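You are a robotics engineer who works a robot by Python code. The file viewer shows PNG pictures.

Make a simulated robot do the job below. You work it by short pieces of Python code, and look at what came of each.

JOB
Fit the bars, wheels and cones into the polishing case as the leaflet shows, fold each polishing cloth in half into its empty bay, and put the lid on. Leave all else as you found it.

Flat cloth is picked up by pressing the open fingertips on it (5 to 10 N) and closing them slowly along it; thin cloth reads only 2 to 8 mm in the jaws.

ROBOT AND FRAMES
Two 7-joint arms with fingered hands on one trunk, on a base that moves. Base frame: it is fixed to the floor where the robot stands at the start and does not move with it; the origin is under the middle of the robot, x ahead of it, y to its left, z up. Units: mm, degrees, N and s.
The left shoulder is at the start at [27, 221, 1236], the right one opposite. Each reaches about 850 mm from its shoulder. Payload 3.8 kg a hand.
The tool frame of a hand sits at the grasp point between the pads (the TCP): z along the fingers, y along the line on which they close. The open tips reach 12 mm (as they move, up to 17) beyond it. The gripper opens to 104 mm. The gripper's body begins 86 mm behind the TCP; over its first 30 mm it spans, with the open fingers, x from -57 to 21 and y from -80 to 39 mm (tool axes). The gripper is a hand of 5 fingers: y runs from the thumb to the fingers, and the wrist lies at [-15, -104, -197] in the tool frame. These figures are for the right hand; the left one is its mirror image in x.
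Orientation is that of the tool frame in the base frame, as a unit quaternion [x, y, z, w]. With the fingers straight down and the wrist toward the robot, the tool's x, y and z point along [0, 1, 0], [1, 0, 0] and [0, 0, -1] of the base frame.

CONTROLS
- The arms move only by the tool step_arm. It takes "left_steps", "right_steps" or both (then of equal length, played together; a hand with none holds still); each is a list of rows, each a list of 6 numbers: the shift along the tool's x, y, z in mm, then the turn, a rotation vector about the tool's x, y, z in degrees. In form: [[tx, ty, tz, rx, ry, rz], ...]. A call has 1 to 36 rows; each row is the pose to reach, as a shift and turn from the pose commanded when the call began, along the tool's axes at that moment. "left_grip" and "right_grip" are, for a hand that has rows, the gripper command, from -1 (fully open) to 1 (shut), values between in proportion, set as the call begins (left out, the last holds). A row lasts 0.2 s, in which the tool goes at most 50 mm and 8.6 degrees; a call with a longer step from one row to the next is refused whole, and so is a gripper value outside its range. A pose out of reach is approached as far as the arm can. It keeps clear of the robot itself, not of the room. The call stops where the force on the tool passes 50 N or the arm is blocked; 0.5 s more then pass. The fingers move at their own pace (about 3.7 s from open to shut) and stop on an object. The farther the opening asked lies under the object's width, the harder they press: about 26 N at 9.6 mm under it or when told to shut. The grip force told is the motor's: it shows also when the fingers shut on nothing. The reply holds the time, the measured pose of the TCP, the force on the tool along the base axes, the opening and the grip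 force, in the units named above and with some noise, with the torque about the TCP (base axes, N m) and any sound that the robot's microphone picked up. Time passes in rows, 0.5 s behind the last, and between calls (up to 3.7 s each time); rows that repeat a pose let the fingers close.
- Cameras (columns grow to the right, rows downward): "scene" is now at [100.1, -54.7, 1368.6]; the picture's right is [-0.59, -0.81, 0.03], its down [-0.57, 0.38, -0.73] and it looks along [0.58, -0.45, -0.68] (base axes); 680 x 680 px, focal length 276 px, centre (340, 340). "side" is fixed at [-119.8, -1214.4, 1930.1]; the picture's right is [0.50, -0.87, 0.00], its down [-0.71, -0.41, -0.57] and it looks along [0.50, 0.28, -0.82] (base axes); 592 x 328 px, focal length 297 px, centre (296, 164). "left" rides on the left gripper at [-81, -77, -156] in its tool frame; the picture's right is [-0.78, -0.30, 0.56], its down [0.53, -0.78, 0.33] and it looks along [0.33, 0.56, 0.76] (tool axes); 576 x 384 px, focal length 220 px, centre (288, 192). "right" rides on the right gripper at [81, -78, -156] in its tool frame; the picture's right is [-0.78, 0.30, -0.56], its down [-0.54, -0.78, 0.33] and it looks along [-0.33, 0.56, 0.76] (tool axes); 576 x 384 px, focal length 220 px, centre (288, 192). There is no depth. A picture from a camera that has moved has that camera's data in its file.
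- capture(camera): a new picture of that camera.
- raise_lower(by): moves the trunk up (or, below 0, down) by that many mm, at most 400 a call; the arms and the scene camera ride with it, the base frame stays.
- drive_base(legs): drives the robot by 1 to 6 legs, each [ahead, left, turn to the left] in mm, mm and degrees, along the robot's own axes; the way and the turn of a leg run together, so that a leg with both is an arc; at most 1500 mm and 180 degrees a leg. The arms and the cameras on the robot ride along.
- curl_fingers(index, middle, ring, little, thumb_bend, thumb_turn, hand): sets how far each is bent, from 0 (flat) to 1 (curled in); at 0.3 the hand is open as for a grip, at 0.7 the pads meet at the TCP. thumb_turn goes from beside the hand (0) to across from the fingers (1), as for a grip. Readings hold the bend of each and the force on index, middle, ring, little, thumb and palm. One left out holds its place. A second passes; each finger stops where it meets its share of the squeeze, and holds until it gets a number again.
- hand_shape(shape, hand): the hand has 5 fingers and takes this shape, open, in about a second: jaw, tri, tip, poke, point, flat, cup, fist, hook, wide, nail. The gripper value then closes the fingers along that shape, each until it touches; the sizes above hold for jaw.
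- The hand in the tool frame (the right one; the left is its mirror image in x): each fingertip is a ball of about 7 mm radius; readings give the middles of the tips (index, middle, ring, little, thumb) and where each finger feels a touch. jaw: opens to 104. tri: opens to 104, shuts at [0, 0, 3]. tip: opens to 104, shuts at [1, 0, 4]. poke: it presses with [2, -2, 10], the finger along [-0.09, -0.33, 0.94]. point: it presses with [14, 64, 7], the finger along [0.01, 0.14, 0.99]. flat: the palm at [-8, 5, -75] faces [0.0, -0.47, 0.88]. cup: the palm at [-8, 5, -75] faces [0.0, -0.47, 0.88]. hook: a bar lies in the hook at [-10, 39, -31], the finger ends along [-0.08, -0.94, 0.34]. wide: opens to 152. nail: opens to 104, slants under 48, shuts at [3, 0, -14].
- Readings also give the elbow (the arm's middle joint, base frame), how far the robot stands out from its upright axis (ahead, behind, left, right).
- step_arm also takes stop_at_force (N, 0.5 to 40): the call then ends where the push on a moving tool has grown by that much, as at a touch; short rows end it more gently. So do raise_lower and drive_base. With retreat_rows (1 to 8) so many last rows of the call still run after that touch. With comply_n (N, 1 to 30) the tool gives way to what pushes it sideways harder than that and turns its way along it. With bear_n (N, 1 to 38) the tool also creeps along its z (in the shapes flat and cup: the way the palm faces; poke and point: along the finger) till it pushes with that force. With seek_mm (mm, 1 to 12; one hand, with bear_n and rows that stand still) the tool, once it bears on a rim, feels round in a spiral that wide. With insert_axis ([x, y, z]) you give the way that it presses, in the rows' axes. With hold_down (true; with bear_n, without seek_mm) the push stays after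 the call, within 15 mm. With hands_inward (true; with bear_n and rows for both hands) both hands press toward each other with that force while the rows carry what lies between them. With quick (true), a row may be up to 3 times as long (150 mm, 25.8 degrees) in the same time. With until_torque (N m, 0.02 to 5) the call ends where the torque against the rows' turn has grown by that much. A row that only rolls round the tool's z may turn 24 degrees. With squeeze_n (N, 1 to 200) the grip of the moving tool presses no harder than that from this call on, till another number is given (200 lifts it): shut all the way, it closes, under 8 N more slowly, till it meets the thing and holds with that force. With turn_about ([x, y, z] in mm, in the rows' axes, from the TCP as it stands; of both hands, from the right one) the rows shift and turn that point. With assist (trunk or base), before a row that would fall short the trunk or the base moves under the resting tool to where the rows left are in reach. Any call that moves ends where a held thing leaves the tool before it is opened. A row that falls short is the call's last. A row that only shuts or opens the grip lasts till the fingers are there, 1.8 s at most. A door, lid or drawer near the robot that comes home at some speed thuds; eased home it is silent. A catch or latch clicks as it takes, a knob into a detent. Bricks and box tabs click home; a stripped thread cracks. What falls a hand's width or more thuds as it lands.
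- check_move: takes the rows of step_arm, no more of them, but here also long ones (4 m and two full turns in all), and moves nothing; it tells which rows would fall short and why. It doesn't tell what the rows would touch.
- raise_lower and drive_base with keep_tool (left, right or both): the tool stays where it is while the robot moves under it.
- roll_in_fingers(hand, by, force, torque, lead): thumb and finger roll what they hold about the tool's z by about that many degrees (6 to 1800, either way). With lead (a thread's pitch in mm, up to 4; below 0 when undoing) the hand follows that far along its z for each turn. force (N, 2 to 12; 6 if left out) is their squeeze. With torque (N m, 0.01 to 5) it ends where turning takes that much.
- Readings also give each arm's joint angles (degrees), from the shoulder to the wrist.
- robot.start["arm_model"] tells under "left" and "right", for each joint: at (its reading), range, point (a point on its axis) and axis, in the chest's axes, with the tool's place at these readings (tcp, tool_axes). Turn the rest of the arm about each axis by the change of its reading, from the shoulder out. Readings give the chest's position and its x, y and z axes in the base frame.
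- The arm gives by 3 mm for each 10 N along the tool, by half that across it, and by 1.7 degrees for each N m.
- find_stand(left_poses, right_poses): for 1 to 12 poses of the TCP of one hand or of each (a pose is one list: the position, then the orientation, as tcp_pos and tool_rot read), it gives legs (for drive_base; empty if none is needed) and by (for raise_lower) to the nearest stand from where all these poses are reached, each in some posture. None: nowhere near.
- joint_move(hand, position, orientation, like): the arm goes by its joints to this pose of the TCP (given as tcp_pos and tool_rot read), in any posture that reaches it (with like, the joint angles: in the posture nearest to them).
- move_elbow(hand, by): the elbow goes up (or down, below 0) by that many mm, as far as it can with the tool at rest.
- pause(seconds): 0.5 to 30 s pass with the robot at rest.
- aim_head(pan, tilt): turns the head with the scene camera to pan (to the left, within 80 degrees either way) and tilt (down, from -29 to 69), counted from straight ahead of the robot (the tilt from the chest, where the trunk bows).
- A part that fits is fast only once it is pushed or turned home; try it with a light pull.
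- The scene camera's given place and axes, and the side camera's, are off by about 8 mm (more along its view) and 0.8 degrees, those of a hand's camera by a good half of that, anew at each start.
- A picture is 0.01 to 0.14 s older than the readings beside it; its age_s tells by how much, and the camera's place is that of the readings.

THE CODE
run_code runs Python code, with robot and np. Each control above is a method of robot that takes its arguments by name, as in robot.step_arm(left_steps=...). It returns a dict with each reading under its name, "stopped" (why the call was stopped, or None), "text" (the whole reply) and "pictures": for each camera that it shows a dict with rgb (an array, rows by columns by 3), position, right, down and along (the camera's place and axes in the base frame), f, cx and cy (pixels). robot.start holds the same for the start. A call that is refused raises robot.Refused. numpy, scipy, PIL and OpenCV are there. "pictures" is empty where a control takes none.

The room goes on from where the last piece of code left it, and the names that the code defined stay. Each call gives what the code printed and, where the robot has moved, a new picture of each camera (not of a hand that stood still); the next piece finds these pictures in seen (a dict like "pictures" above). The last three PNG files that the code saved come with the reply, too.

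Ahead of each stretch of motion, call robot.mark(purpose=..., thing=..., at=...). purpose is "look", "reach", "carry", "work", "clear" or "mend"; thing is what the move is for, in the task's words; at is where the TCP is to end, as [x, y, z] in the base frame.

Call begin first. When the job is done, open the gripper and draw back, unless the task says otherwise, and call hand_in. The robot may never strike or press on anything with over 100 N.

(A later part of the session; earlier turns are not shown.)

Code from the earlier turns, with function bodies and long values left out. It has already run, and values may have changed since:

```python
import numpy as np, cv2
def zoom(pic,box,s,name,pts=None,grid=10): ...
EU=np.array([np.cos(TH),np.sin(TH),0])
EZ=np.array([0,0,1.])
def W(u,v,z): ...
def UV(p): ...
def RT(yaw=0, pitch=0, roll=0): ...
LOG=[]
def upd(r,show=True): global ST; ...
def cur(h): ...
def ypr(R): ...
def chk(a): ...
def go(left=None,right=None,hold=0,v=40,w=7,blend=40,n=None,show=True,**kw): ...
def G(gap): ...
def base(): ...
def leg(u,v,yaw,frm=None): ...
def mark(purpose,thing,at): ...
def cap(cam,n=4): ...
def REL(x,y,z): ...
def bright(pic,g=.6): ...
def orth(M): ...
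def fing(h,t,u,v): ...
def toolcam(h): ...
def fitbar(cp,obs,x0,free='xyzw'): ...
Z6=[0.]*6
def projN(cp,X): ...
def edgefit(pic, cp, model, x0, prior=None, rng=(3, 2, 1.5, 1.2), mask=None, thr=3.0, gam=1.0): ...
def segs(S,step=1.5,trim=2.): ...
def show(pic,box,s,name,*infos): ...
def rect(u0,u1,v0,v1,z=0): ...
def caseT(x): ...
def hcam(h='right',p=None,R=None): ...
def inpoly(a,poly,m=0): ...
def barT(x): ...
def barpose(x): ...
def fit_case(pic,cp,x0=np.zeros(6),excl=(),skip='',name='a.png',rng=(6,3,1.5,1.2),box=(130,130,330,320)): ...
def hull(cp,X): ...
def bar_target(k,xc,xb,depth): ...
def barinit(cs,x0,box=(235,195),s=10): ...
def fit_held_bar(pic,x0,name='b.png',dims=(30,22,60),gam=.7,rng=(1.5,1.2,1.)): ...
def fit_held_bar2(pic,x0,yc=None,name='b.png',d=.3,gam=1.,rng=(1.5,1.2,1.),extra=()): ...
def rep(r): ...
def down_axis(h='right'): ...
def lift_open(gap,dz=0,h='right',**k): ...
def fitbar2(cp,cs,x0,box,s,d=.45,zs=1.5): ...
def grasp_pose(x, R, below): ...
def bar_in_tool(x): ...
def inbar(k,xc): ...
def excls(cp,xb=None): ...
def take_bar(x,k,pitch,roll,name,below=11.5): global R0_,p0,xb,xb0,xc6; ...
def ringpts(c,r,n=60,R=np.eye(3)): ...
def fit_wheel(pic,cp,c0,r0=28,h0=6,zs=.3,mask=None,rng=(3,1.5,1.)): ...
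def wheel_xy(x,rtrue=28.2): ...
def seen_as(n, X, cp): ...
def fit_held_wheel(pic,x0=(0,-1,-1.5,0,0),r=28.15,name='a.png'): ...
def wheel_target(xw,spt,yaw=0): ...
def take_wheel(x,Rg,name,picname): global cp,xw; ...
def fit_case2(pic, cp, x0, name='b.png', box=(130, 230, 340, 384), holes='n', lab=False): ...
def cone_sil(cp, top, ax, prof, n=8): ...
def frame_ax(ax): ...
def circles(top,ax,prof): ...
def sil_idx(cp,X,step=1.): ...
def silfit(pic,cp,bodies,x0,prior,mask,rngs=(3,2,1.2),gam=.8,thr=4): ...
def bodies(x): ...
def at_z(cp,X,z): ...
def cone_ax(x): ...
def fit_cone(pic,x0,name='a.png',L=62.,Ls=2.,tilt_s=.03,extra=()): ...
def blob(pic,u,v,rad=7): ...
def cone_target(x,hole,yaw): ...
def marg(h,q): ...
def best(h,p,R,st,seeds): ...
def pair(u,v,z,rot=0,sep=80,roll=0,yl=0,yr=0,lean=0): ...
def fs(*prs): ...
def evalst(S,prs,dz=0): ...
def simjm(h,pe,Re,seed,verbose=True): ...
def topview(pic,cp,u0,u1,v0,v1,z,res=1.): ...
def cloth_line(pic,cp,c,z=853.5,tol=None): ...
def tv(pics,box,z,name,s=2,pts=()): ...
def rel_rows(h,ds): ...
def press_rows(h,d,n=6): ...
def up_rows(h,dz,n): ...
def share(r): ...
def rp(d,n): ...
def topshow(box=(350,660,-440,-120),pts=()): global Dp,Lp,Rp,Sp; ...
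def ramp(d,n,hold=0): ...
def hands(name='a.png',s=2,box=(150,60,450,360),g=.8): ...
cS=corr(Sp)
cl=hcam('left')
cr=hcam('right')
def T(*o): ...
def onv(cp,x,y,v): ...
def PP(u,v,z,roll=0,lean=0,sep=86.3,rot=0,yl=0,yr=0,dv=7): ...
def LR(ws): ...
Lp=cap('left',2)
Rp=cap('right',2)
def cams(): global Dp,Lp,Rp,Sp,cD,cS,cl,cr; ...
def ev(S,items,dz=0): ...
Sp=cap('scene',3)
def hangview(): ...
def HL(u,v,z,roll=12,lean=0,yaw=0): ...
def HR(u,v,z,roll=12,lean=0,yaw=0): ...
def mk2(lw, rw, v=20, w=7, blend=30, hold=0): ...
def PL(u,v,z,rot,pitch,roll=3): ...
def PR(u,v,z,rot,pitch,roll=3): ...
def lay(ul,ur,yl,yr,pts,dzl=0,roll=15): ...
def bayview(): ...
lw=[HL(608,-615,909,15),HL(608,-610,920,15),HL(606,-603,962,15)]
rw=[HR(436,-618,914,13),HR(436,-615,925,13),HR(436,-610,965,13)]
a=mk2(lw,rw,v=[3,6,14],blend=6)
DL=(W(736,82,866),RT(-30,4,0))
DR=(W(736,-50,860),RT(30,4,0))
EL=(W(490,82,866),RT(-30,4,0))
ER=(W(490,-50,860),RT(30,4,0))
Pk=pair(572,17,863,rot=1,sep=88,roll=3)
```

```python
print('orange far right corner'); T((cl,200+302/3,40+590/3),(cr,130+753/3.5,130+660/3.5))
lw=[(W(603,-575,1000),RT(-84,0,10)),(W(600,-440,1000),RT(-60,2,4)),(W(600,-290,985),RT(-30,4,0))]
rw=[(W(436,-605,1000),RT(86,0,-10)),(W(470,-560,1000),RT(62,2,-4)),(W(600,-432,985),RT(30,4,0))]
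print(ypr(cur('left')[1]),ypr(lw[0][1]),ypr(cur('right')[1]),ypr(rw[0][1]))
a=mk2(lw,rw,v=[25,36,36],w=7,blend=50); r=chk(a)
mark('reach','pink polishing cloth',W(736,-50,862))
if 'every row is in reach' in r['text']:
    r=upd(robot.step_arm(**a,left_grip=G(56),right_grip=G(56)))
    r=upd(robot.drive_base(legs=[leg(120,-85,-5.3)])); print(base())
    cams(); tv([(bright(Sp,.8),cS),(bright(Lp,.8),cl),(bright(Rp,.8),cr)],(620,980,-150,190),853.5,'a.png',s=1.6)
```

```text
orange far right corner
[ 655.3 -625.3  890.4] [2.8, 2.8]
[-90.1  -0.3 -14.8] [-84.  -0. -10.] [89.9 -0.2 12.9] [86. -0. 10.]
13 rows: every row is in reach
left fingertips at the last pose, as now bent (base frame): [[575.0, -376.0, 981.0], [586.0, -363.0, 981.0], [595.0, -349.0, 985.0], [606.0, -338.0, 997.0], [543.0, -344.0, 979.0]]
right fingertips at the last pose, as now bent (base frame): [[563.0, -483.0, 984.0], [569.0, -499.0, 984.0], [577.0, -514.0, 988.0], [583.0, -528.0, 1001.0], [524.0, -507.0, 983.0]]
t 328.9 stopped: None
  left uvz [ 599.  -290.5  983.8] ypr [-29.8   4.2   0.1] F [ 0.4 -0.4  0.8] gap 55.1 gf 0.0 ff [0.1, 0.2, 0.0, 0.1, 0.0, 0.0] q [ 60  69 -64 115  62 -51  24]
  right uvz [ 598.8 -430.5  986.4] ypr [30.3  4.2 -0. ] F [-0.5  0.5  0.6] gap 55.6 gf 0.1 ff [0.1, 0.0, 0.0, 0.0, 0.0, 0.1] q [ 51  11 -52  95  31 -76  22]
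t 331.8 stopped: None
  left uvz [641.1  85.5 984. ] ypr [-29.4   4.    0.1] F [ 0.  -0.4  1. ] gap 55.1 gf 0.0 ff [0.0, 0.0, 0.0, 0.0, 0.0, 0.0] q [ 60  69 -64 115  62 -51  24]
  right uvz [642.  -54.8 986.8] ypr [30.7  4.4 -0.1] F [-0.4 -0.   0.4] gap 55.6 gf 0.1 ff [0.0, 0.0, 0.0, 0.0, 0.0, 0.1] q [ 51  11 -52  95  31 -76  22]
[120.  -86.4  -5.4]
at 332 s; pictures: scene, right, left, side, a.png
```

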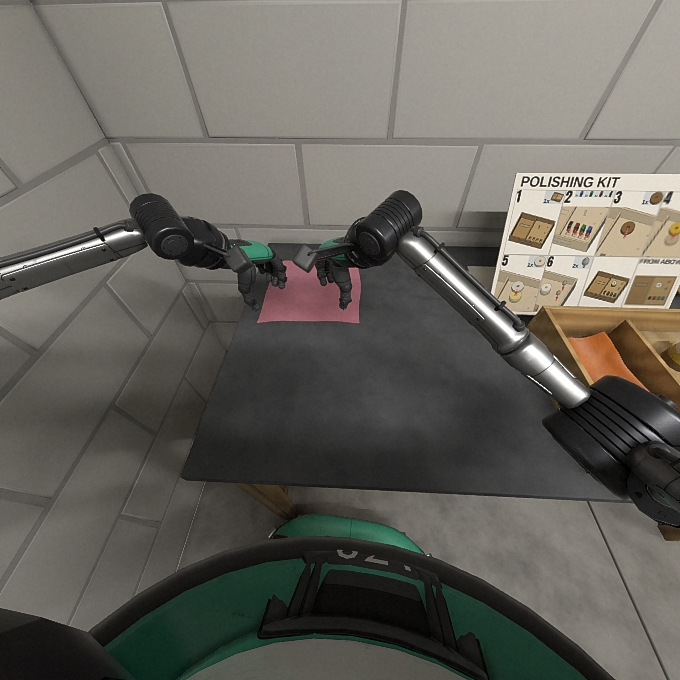

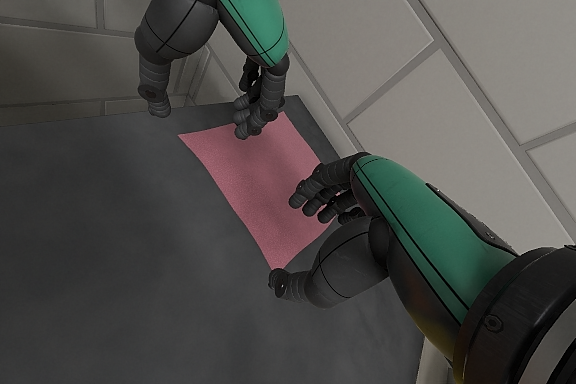

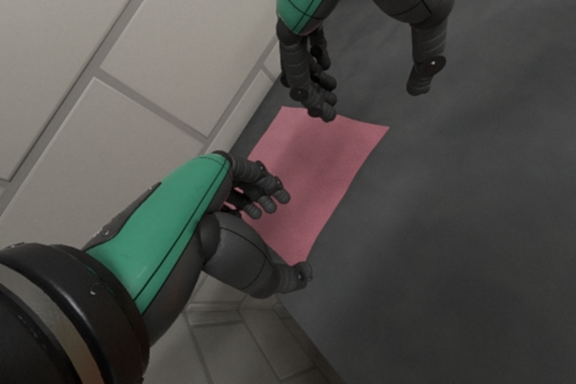

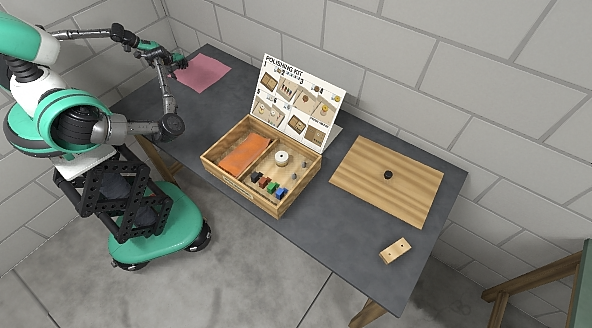

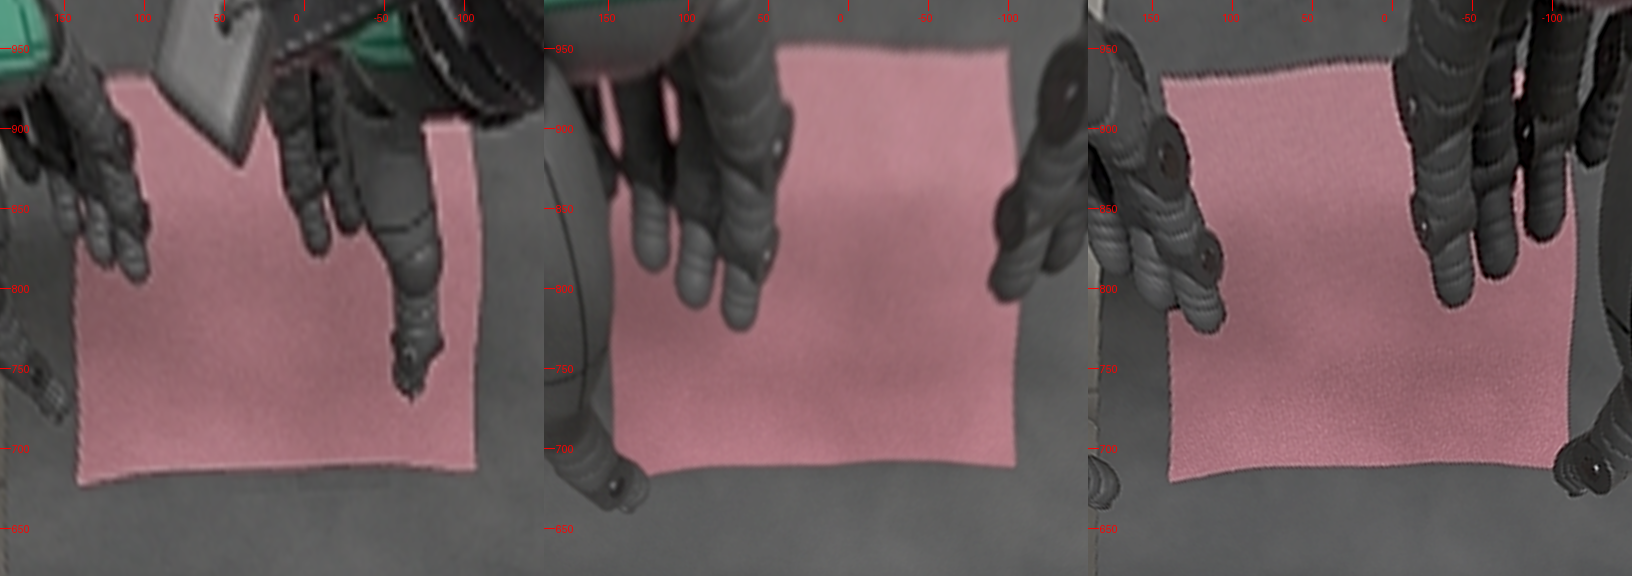

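```python
DL=(W(743,90,874),RT(-30,4,0)); DR=(W(743,-53,869),RT(30,4,0))
a=mk2([(W(735,90,905),DL[1]),DL],[(W(735,-53,902),DR[1]),DR],v=[26,12],blend=24); r=chk(a)
r=upd(robot.step_arm(**a))
M0={h:(np.array(r[h+'_ft_force']),np.array(r[h+'_moment'])) for h in('left','right')}
r=upd(robot.step_arm(left_steps=[Z6]*6,right_steps=[Z6]*6,bear_n=4.5)); share(r)
```

```text
9 rows: every row is in reach
left fingertips at the last pose, as now bent (base frame): [[773.0, -22.0, 873.0], [783.0, -8.0, 873.0], [794.0, 5.0, 877.0], [804.0, 16.0, 889.0], [720.0, 25.0, 869.0]]
right fingertips at the last pose, as now bent (base frame): [[762.0, -119.0, 867.0], [768.0, -134.0, 867.0], [775.0, -150.0, 871.0], [782.0, -162.0, 884.0], [699.0, -152.0, 865.0]]
t 334.1 stopped: None
  left uvz [743.4  92.  873.6] ypr [-29.7   4.1   0.3] F [ 0.3 -0.5  0.8] gap 55.1 gf 0.1 ff [0.0, 0.0, 0.0, 0.1, 0.0, 0.0] q [ 57  49 -66  80  65 -40   5]
  right uvz [743.  -51.9 868.8] ypr [30.2  3.7  0.2] F [-0.3 -0.   0.3] gap 55.6 gf 0.0 ff [0.0, 0.0, 0.0, 0.0, 0.0, 0.0] q [ 57  -1 -55  52  36 -50   8]
t 335.7 stopped: None
  left uvz [743.2  91.4 871. ] ypr [-29.8   4.2   0.2] F [0.4 0.1 2.3] gap 55.4 gf 0.1 ff [0.0, 0.1, 0.0, 0.0, 0.1, 0.1] q [ 57  48 -67  79  65 -40   4]
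  right uvz [742.9 -50.4 862.3] ypr [30.3  3.6  0.3] F [-0.4 -0.1  1.9] gap 56.4 gf 0.0 ff [0.0, 0.0, 0.0, 0.0, 0.0, 0.0] q [ 57  -2 -55  50  36 -49   7]
left F tool [ 1.   0.4 -3.7] M tool [0.11, -0.02, 0.04] centre of pressure y -30 [[-6.5, 35.0, 4.2], [11.1, 33.8, 3.8], [27.3, 36.2, -0.2], [42.7, 38.4, -11.4], [-0.6, -35.6, 3.2]]
right F tool [-0.4 -0.2 -6.5] M tool [0.25, -0.02, -0.02] centre of pressure y -38 [[6.5, 35.0, 4.4], [-11.0, 34.6, 3.8], [-28.4, 35.8, -0.5], [-41.8, 37.8, -11.6], [-1.1, -37.1, 2.7]]
at 336 s; pictures: scene, right, left, side
```

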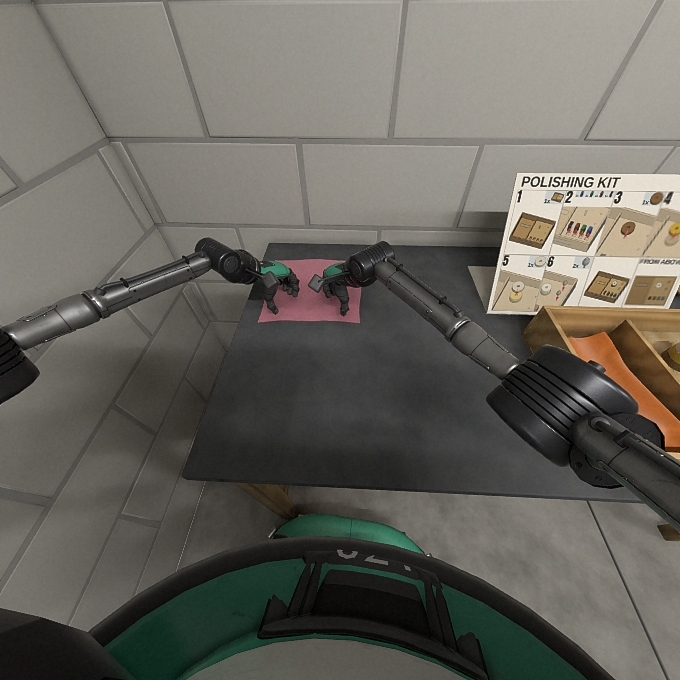

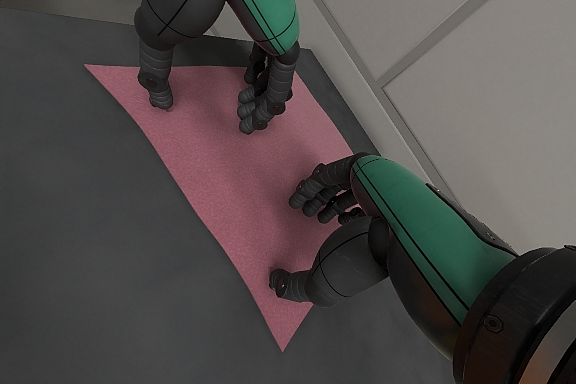

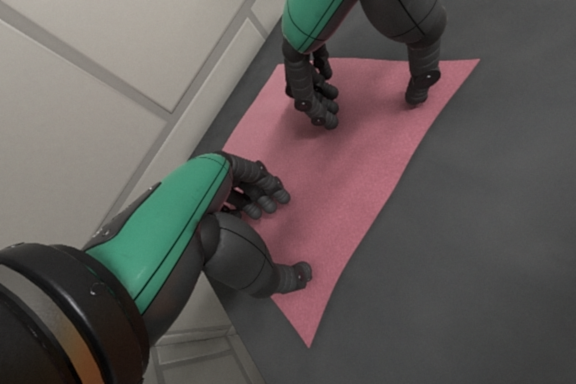

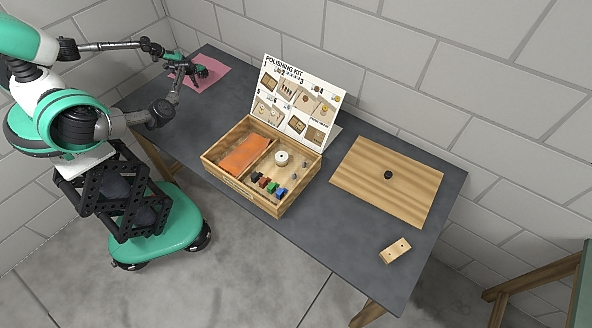

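```python
pl,Rl=cur('left'); pr,Rr=cur('right'); d=-255*EU
a=mk2([(pl+d,Rl)],[(pr+d,Rr)],v=18,blend=40); chk(a)
mark('carry','pink polishing cloth',pr+d)
r=upd(robot.step_arm(**a,bear_n=4.5)); print(UV(r['left_elbow']))
cams(); tv([(bright(Sp,.8),cS),(bright(Lp,.8),cl),(bright(Rp,.8),cr)],(380,740,-150,190),853.5,'a.png',s=1.6)
```

```text
17 rows: every row is in reach
left fingertips at the last pose, as now bent (base frame): [[520.0, 9.0, 868.0], [530.0, 23.0, 867.0], [541.0, 36.0, 872.0], [551.0, 47.0, 884.0], [467.0, 56.0, 863.0]]
right fingertips at the last pose, as now bent (base frame): [[509.0, -88.0, 857.0], [516.0, -103.0, 857.0], [522.0, -119.0, 861.0], [530.0, -131.0, 873.0], [447.0, -122.0, 853.0]]
t 339.6 stopped: None
  left uvz [490.6  91.8 868.8] ypr [-30.2   3.8  -0. ] F [ 4.5 -1.5  6.4] gap 57.2 gf 0.0 ff [0.0, 0.1, 0.1, 0.1, 0.0, 0.0] q [ 30  84 -64 135  24 -37  53]
  right uvz [490.3 -49.5 861.1] ypr [30.3  4.   0.3] F [3.2 1.5 6.2] gap 57.8 gf 0.0 ff [0.0, 0.0, 0.0, 0.1, 0.1, 0.1] q [ 26  22 -62 117   9 -72  34]
[ 229.3  414.6 1192.2]
at 340 s; pictures: scene, right, left, side, a.png
```

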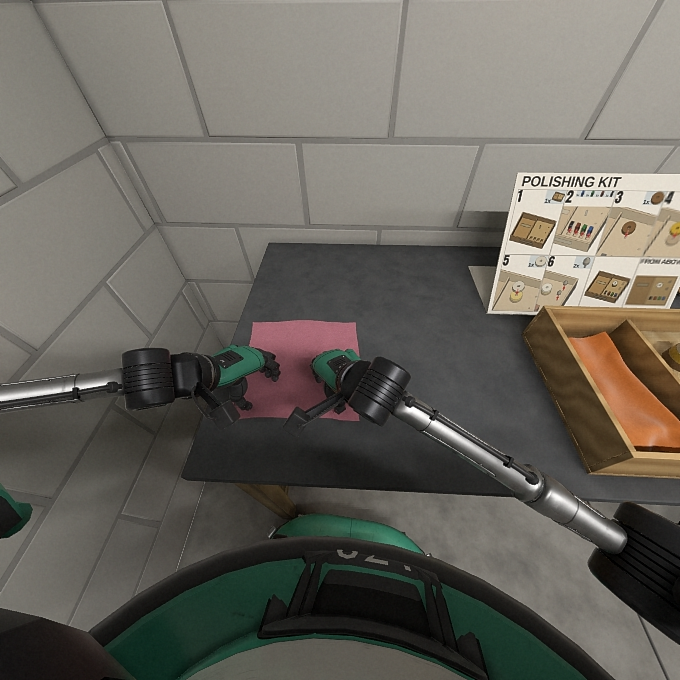

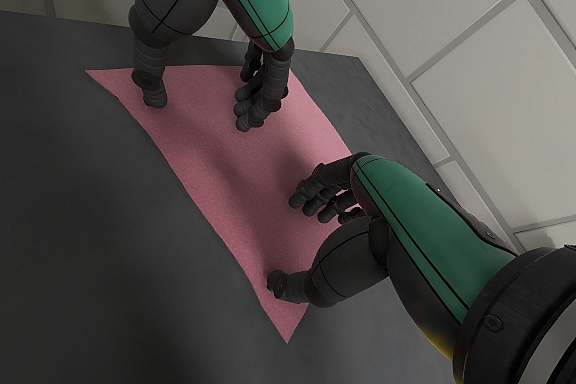

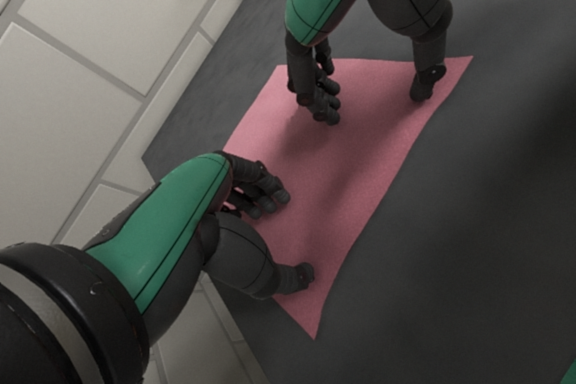

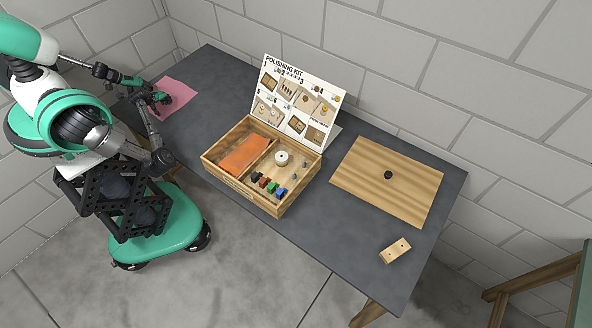

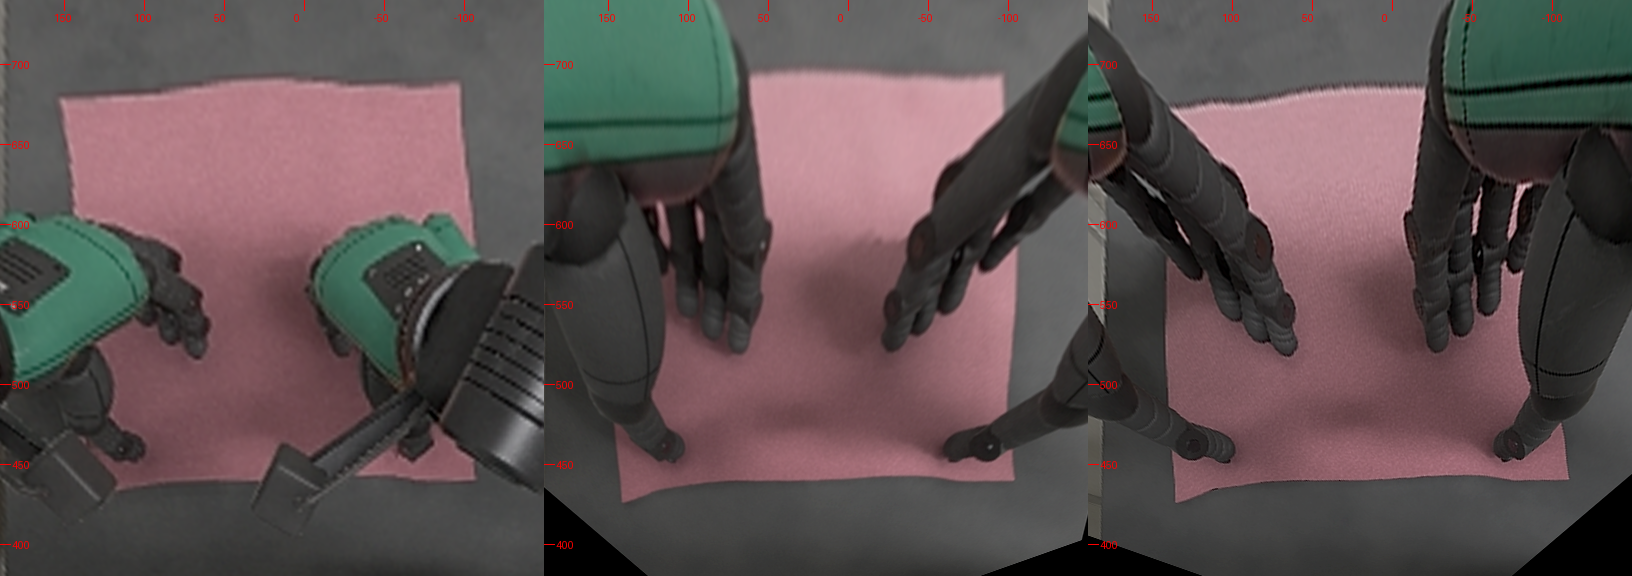

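```python
lw=[(W(493,92,895),RT(-32,3,0)),(W(620,76,900),RT(-58,1.5,1)),PL(653,28.5,893,2.6,.45,2),PL(653,28.5,870,2.6,.45,2)]
rw=[(W(492,-50,888),RT(32,3,0)),(W(484,-44,893),RT(60,1.5,-1)),PR(478,16,886,2.6,.25,2),PR(478,16,862.5,2.6,.25,2)]
a=mk2(lw,rw,v=[12,28,22,10],blend=22); r=chk(a)
mark('reach','pink polishing cloth',rw[-1][0])
if 'every row is in reach' in r['text']:
    r=upd(robot.step_arm(**a))
    M0={h:(np.array(r[h+'_ft_force']),np.array(r[h+'_moment'])) for h in('left','right')}
    cams(); tv([(bright(Sp,.8),cS),(bright(Lp,.8),cl),(bright(Rp,.8),cr)],(380,740,-150,190),853.5,'a.png',s=1.6,pts=[UV(cur(h)[0]) for h in('left','right')])
```

```text
16 rows: every row is in reach
left fingertips at the last pose, as now bent (base frame): [[642.0, -81.0, 865.0], [659.0, -82.0, 865.0], [676.0, -85.0, 870.0], [690.0, -88.0, 883.0], [652.0, -10.0, 865.0]]
right fingertips at the last pose, as now bent (base frame): [[472.0, -5.0, 855.0], [489.0, -6.0, 856.0], [506.0, -8.0, 860.0], [519.0, -6.0, 873.0], [471.0, -78.0, 856.0]]
t 343.3 stopped: None
  left uvz [651.6  29.5 868.4] ypr [-87.    0.8  -2.2] F [ 0.  -0.1  0.7] gap 55.6 gf 0.0 ff [0.0, 0.0, 0.0, 0.1, 0.0, 0.1] q [ 55  44 -62  79  96 -62 -63]
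  right uvz [476.7  15.7 859.9] ypr [92.3  0.2  1.8] F [-0.3 -0.3  2. ] gap 56.7 gf 0.0 ff [0.0, 0.0, 0.0, 0.0, 0.0, 0.0] q [ 45  14 -68  95  62 -65 -32]
at 343 s; pictures: scene, right, left, side, a.png
```

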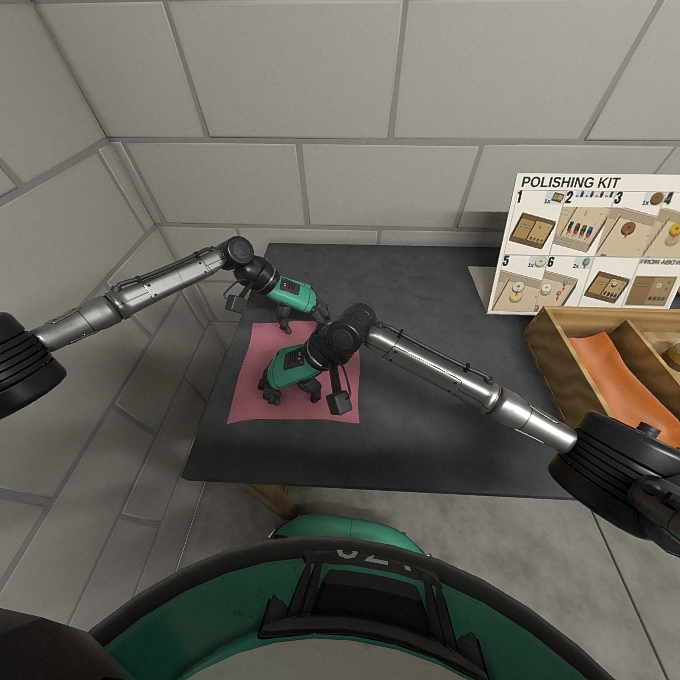

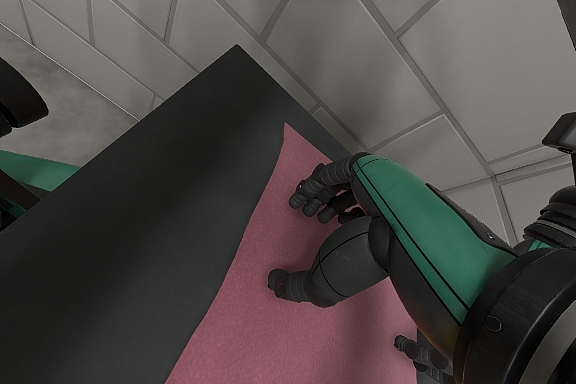

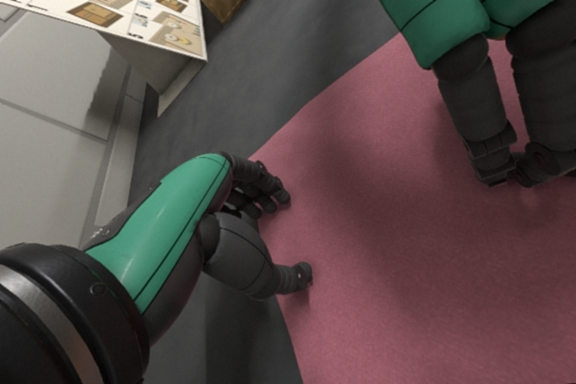

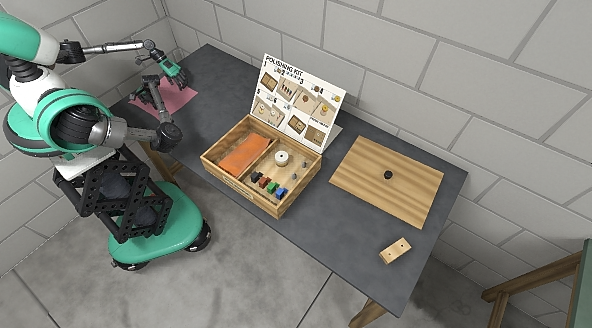

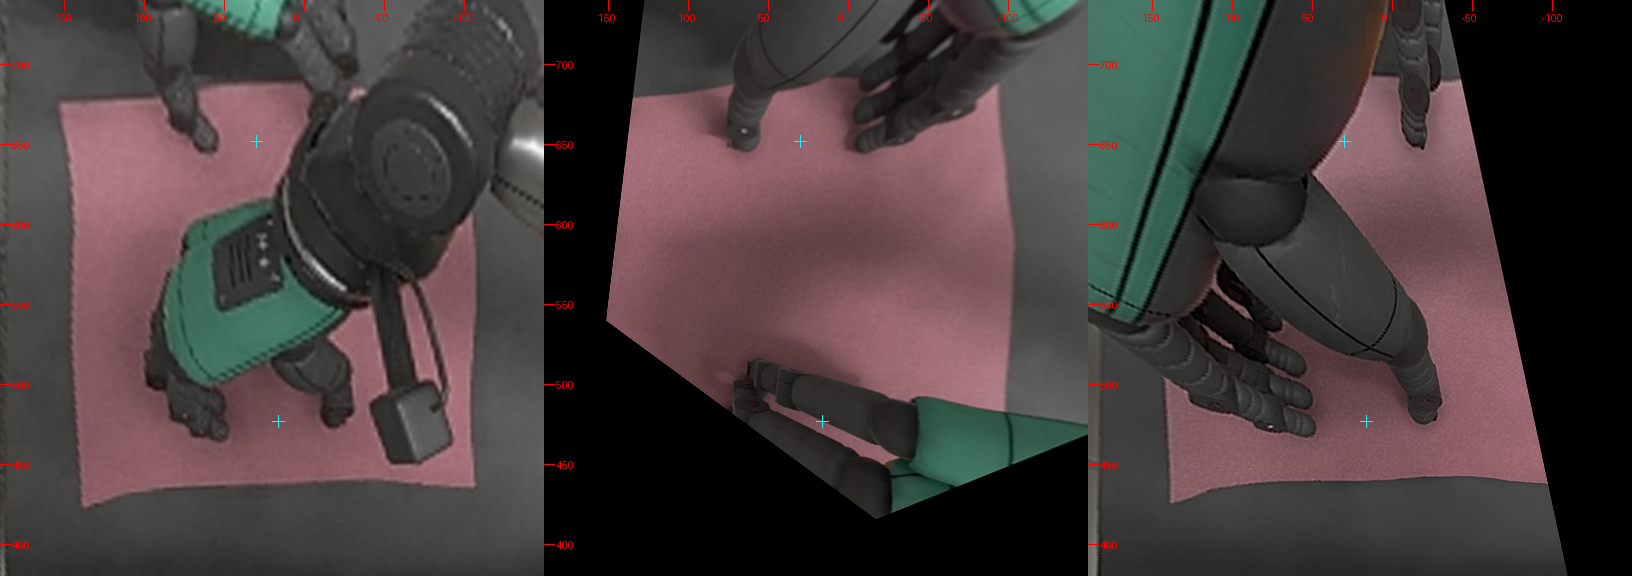

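```python
z0=[x for x in LOG if abs(x['clock']-301.2)<.06][0]
M0['right']=(np.array(z0['right_ft_force']),np.array(z0['right_moment']))
mark('work','pink polishing cloth',cur('right')[0])
r=upd(robot.step_arm(left_steps=[Z6]*3,right_steps=[Z6]*3,bear_n=7)); share(r)
```

```text
t 344.4 stopped: None
  left uvz [651.8  29.  868. ] ypr [-86.9   0.6  -2.3] F [-0.8  0.1  6.2] gap 56.4 gf 0.0 ff [0.0, 0.0, 0.1, 0.0, 0.0, 0.0] q [ 55  44 -62  78  96 -62 -63]
  right uvz [476.   15.7 859.4] ypr [92.3 -0.   2. ] F [-0.5 -0.7  5.5] gap 56.4 gf 0.2 ff [0.0, 0.0, 0.0, 0.0, 0.1, 0.1] q [ 45  14 -68  95  62 -65 -32]
left F tool [-0.8  0.4 -8.7] M tool [0.36, 0.01, -0.04] centre of pressure y -42 [[-6.5, 35.0, 4.2], [11.1, 33.8, 3.8], [27.3, 36.2, -0.2], [42.7, 38.4, -11.4], [-0.6, -36.2, 2.6]]
right F tool [ 0.2 -0.9 -6. ] M tool [0.26, -0.04, 0.0] centre of pressure y -43 [[6.5, 35.0, 4.4], [-11.0, 34.6, 3.8], [-28.4, 35.8, -0.5], [-41.8, 37.8, -11.6], [-0.9, -37.5, 2.6]]
at 344 s; pictures: scene, side
```

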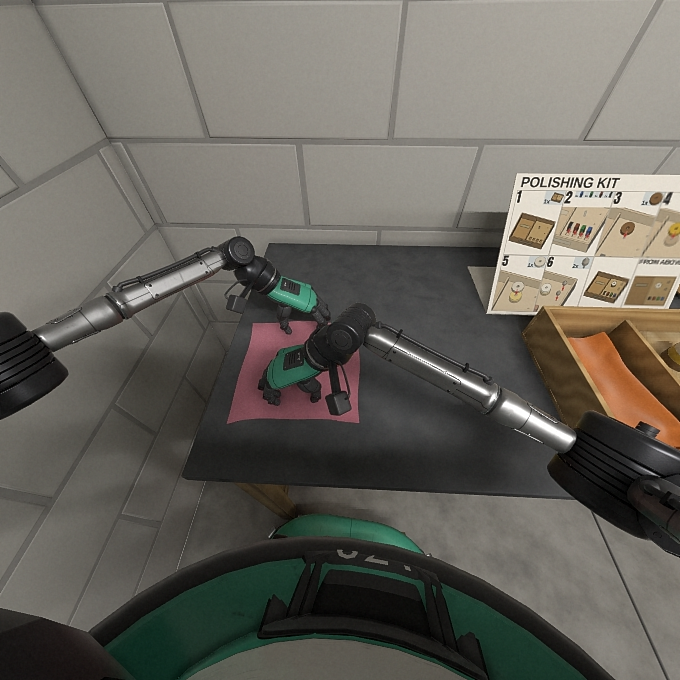

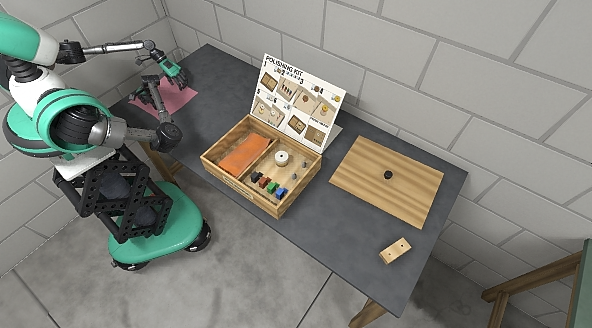

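```python
r=upd(robot.step_arm(left_steps=rp(-.7,2),right_steps=rp(-.7,2),bear_n=7)); share(r)
```

```text
t 345.3 stopped: None
  left uvz [651.9  29.5 867.8] ypr [-87.4   0.1  -2.4] F [-0.2 -0.3  6.1] gap 56.2 gf 0.1 ff [0.0, 0.2, 0.0, 0.0, 0.0, 0.0] q [ 55  44 -62  78  96 -62 -63]
  right uvz [476.1  15.9 859.3] ypr [92.5 -0.3  2. ] F [-0.4 -0.7  6.7] gap 55.6 gf 0.0 ff [1.8, 0.0, 0.0, 0.0, 0.0, 0.0] q [ 45  14 -69  95  61 -65 -32]
  extra {'right_touch': [[9.8, 37.6, 12.3], None, None, None, None]}
left F tool [ 0.   0.2 -5.4] M tool [-0.02, -0.03, -0.0] centre of pressure y 4 [[-6.5, 35.0, 4.2], [11.2, 34.5, 4.1], [27.3, 36.2, -0.2], [42.7, 38.4, -11.4], [-0.6, -36.2, 2.6]]
right F tool [ 0.  -0.8 -6.3] M tool [0.05, -0.02, -0.01] centre of pressure y -8 [[6.5, 35.0, 4.4], [-11.0, 34.6, 3.8], [-28.4, 35.8, -0.5], [-41.8, 37.8, -11.6], [-0.2, -35.6, 3.0]]
at 345 s; pictures: scene, side
```

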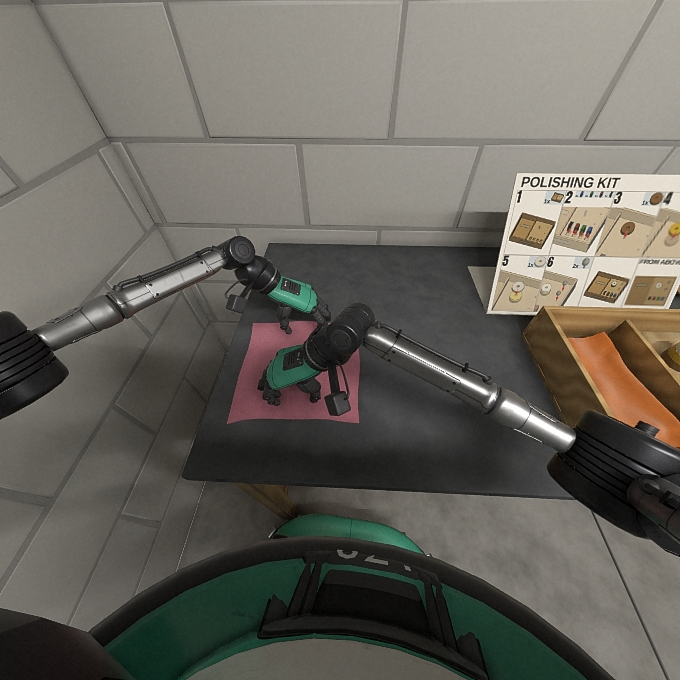

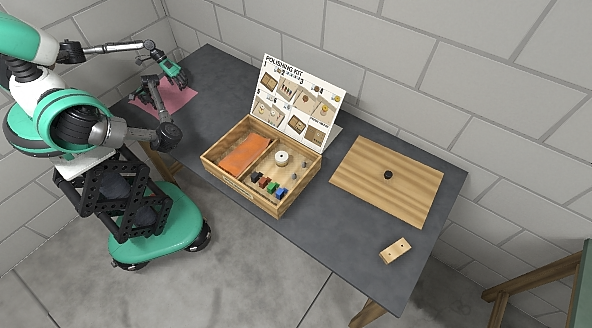

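```python
L_=rp(0,2)+[[0.,0.,0.,-x,0.,0.] for x in(.3,.6,.9)]+rp(1.1,7)
R_=rp(0,2)+[[0.,0.,0.,-x,0.,0.] for x in(.5,1.1,1.7)]+rp(2.2,7)
r=upd(robot.step_arm(left_steps=L_,right_steps=R_,bear_n=6.5,left_grip=1,right_grip=1,squeeze_n=25)); share(r)
hands('c.png',s=4,box=(215,160,375,300),g=.7)
cams(); tv([(bright(Sp,.8),cS),(bright(Lp,.8),cl),(bright(Rp,.8),cr)],(380,740,-150,190),853.5,'a.png',s=1.6)
```

```text
t 351.3 stopped: None
  left uvz [650.9  29.3 866.8] ypr [-87.3   1.4  -2.6] F [-1.9 -0.   6.4] gap 8.1 gf 25.2 ff [0.0, 0.1, 0.0, 0.0, 0.0, 0.0] q [ 54  44 -62  78  97 -62 -64]
  right uvz [475.7  17.1 858.6] ypr [92.5  1.9  2. ] F [0.4 1.6 6.5] gap 7.0 gf 24.7 ff [0.0, 0.0, 0.1, 0.1, 0.0, 0.0] q [ 44  15 -68  96  62 -64 -34]
left F tool [-2.   0.2 -6.1] M tool [-0.06, -0.03, 0.06] centre of pressure y 11 [[-6.2, 24.0, 3.0], [10.9, 11.5, 4.4], [28.2, 15.7, 0.1], [43.6, 17.4, -11.5], [-2.4, 12.3, -2.0]]
right F tool [-1.3  1.7 -6.2] M tool [-0.02, -0.02, -0.02] centre of pressure y 4 [[4.2, 15.4, 3.1], [-9.1, -6.5, -0.5], [-28.2, 1.2, -0.4], [-43.1, 3.2, -12.4], [4.8, 4.5, -4.0]]
at 351 s; pictures: scene, right, left, side, c.png, a.png
```

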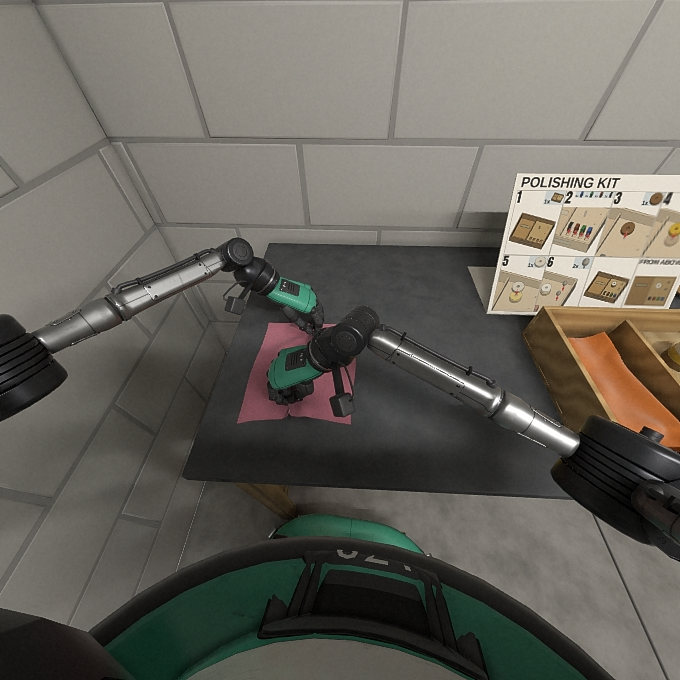

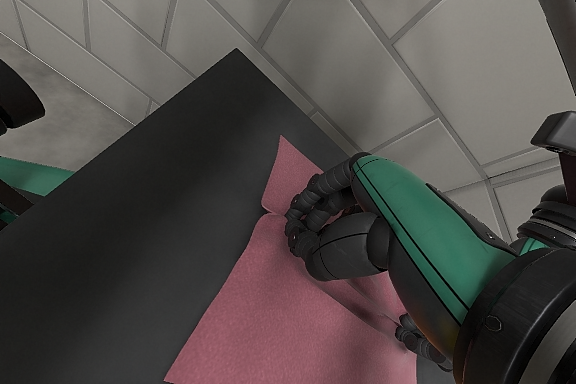

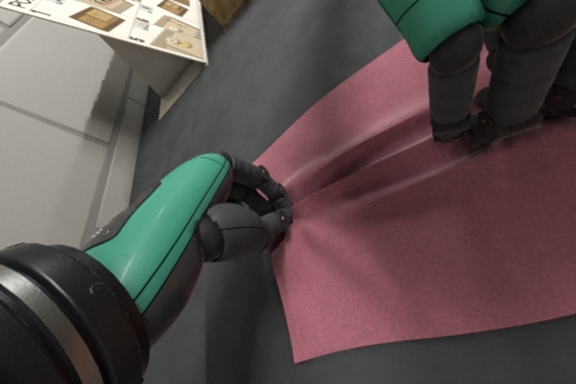

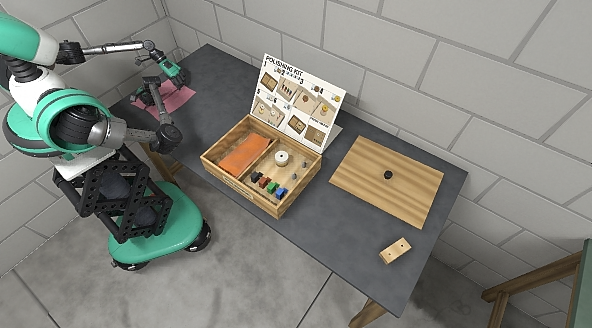

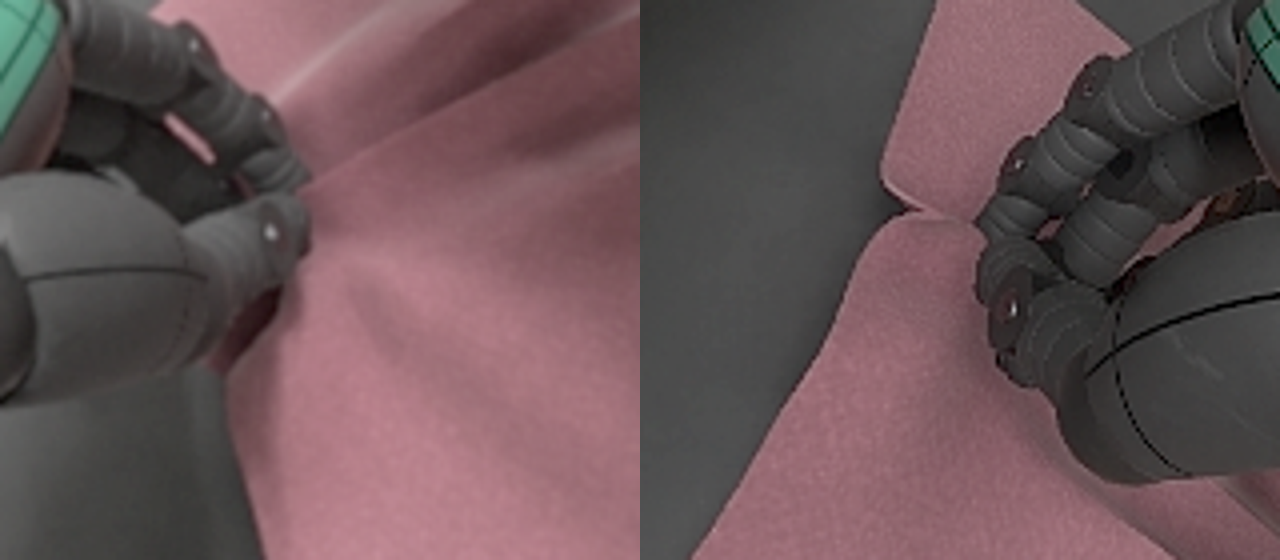

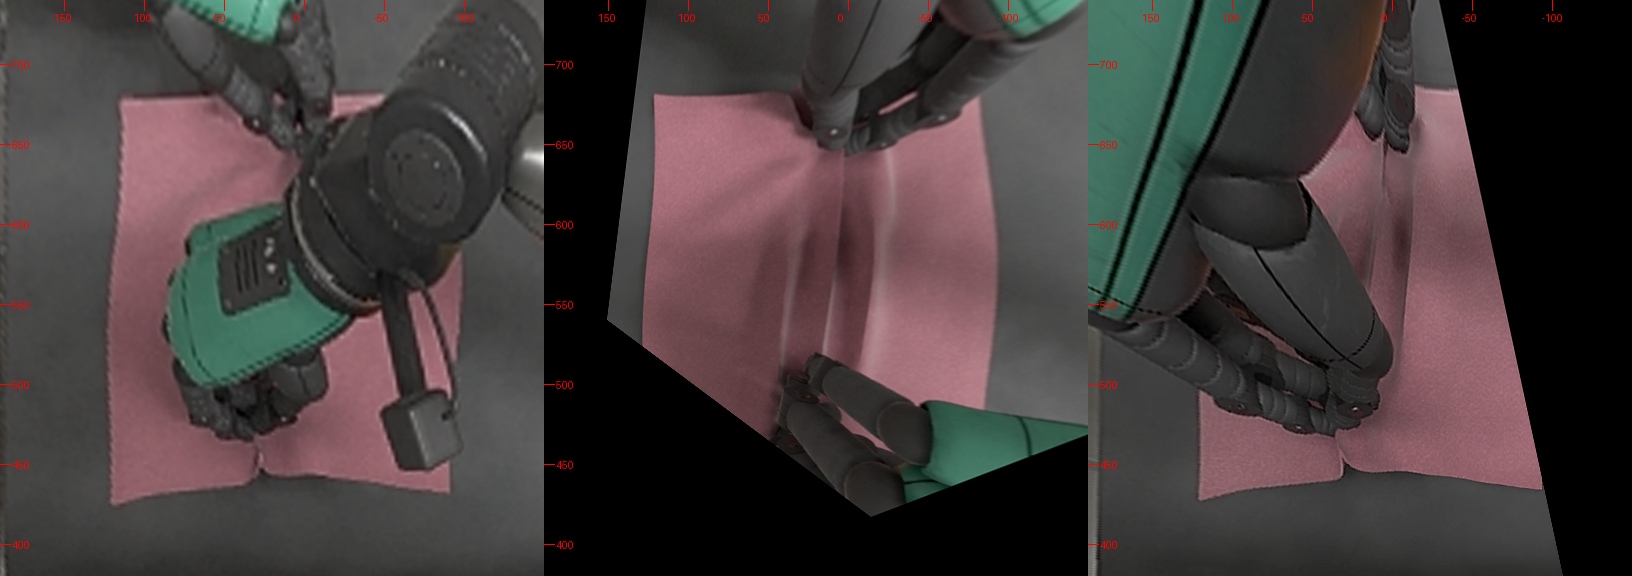

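```python
mark('carry','pink polishing cloth',cur('right')[0]+38*EZ)
r=go(left=[(cur('left')[0]+37*EZ,cur('left')[1])],right=[(cur('right')[0]+37*EZ,cur('right')[1])],v=8)
print(r['left_fingertips'],r['right_fingertips'])
cams()
zoom(bright(Rp,.7),(220,160,460,384),4,'a.png',grid=10)
zoom(bright(Sp,.8),(210,270,380,450),5,'b.png',grid=0)
zoom(bright(Lp,.8),(230,100,500,370),3.5,'c.png',grid=10)
```

```text
t 353.3 stopped: None
  left uvz [652.3  30.  901.2] ypr [-87.3   1.1  -2.6] F [0.1 0.  0.5] gap 3.0 gf 25.0 ff [0.0, 0.0, 0.0, 0.0, 0.1, 0.1] q [ 57  46 -60  82  96 -65 -60]
  right uvz [477.3  15.5 892.7] ypr [92.5  1.7  1.9] F [-0.1  0.4  0.3] gap 6.8 gf 25.0 ff [0.1, 0.0, 0.1, 0.1, 0.0, 0.0] q [ 47  15 -66  99  64 -67 -31]
[[-5.7, 26.0, 2.9], [10.3, 4.1, 1.2], [28.1, 12.7, -0.4], [42.9, 14.7, -12.1], [-2.8, 15.5, -2.8]] [[4.2, 15.4, 3.1], [-9.1, -6.5, -0.5], [-27.8, 0.2, -0.2], [-43.1, 3.2, -12.4], [4.5, 4.0, -3.5]]
at 353 s; pictures: scene, right, left, side, a.png, b.png, c.png
```

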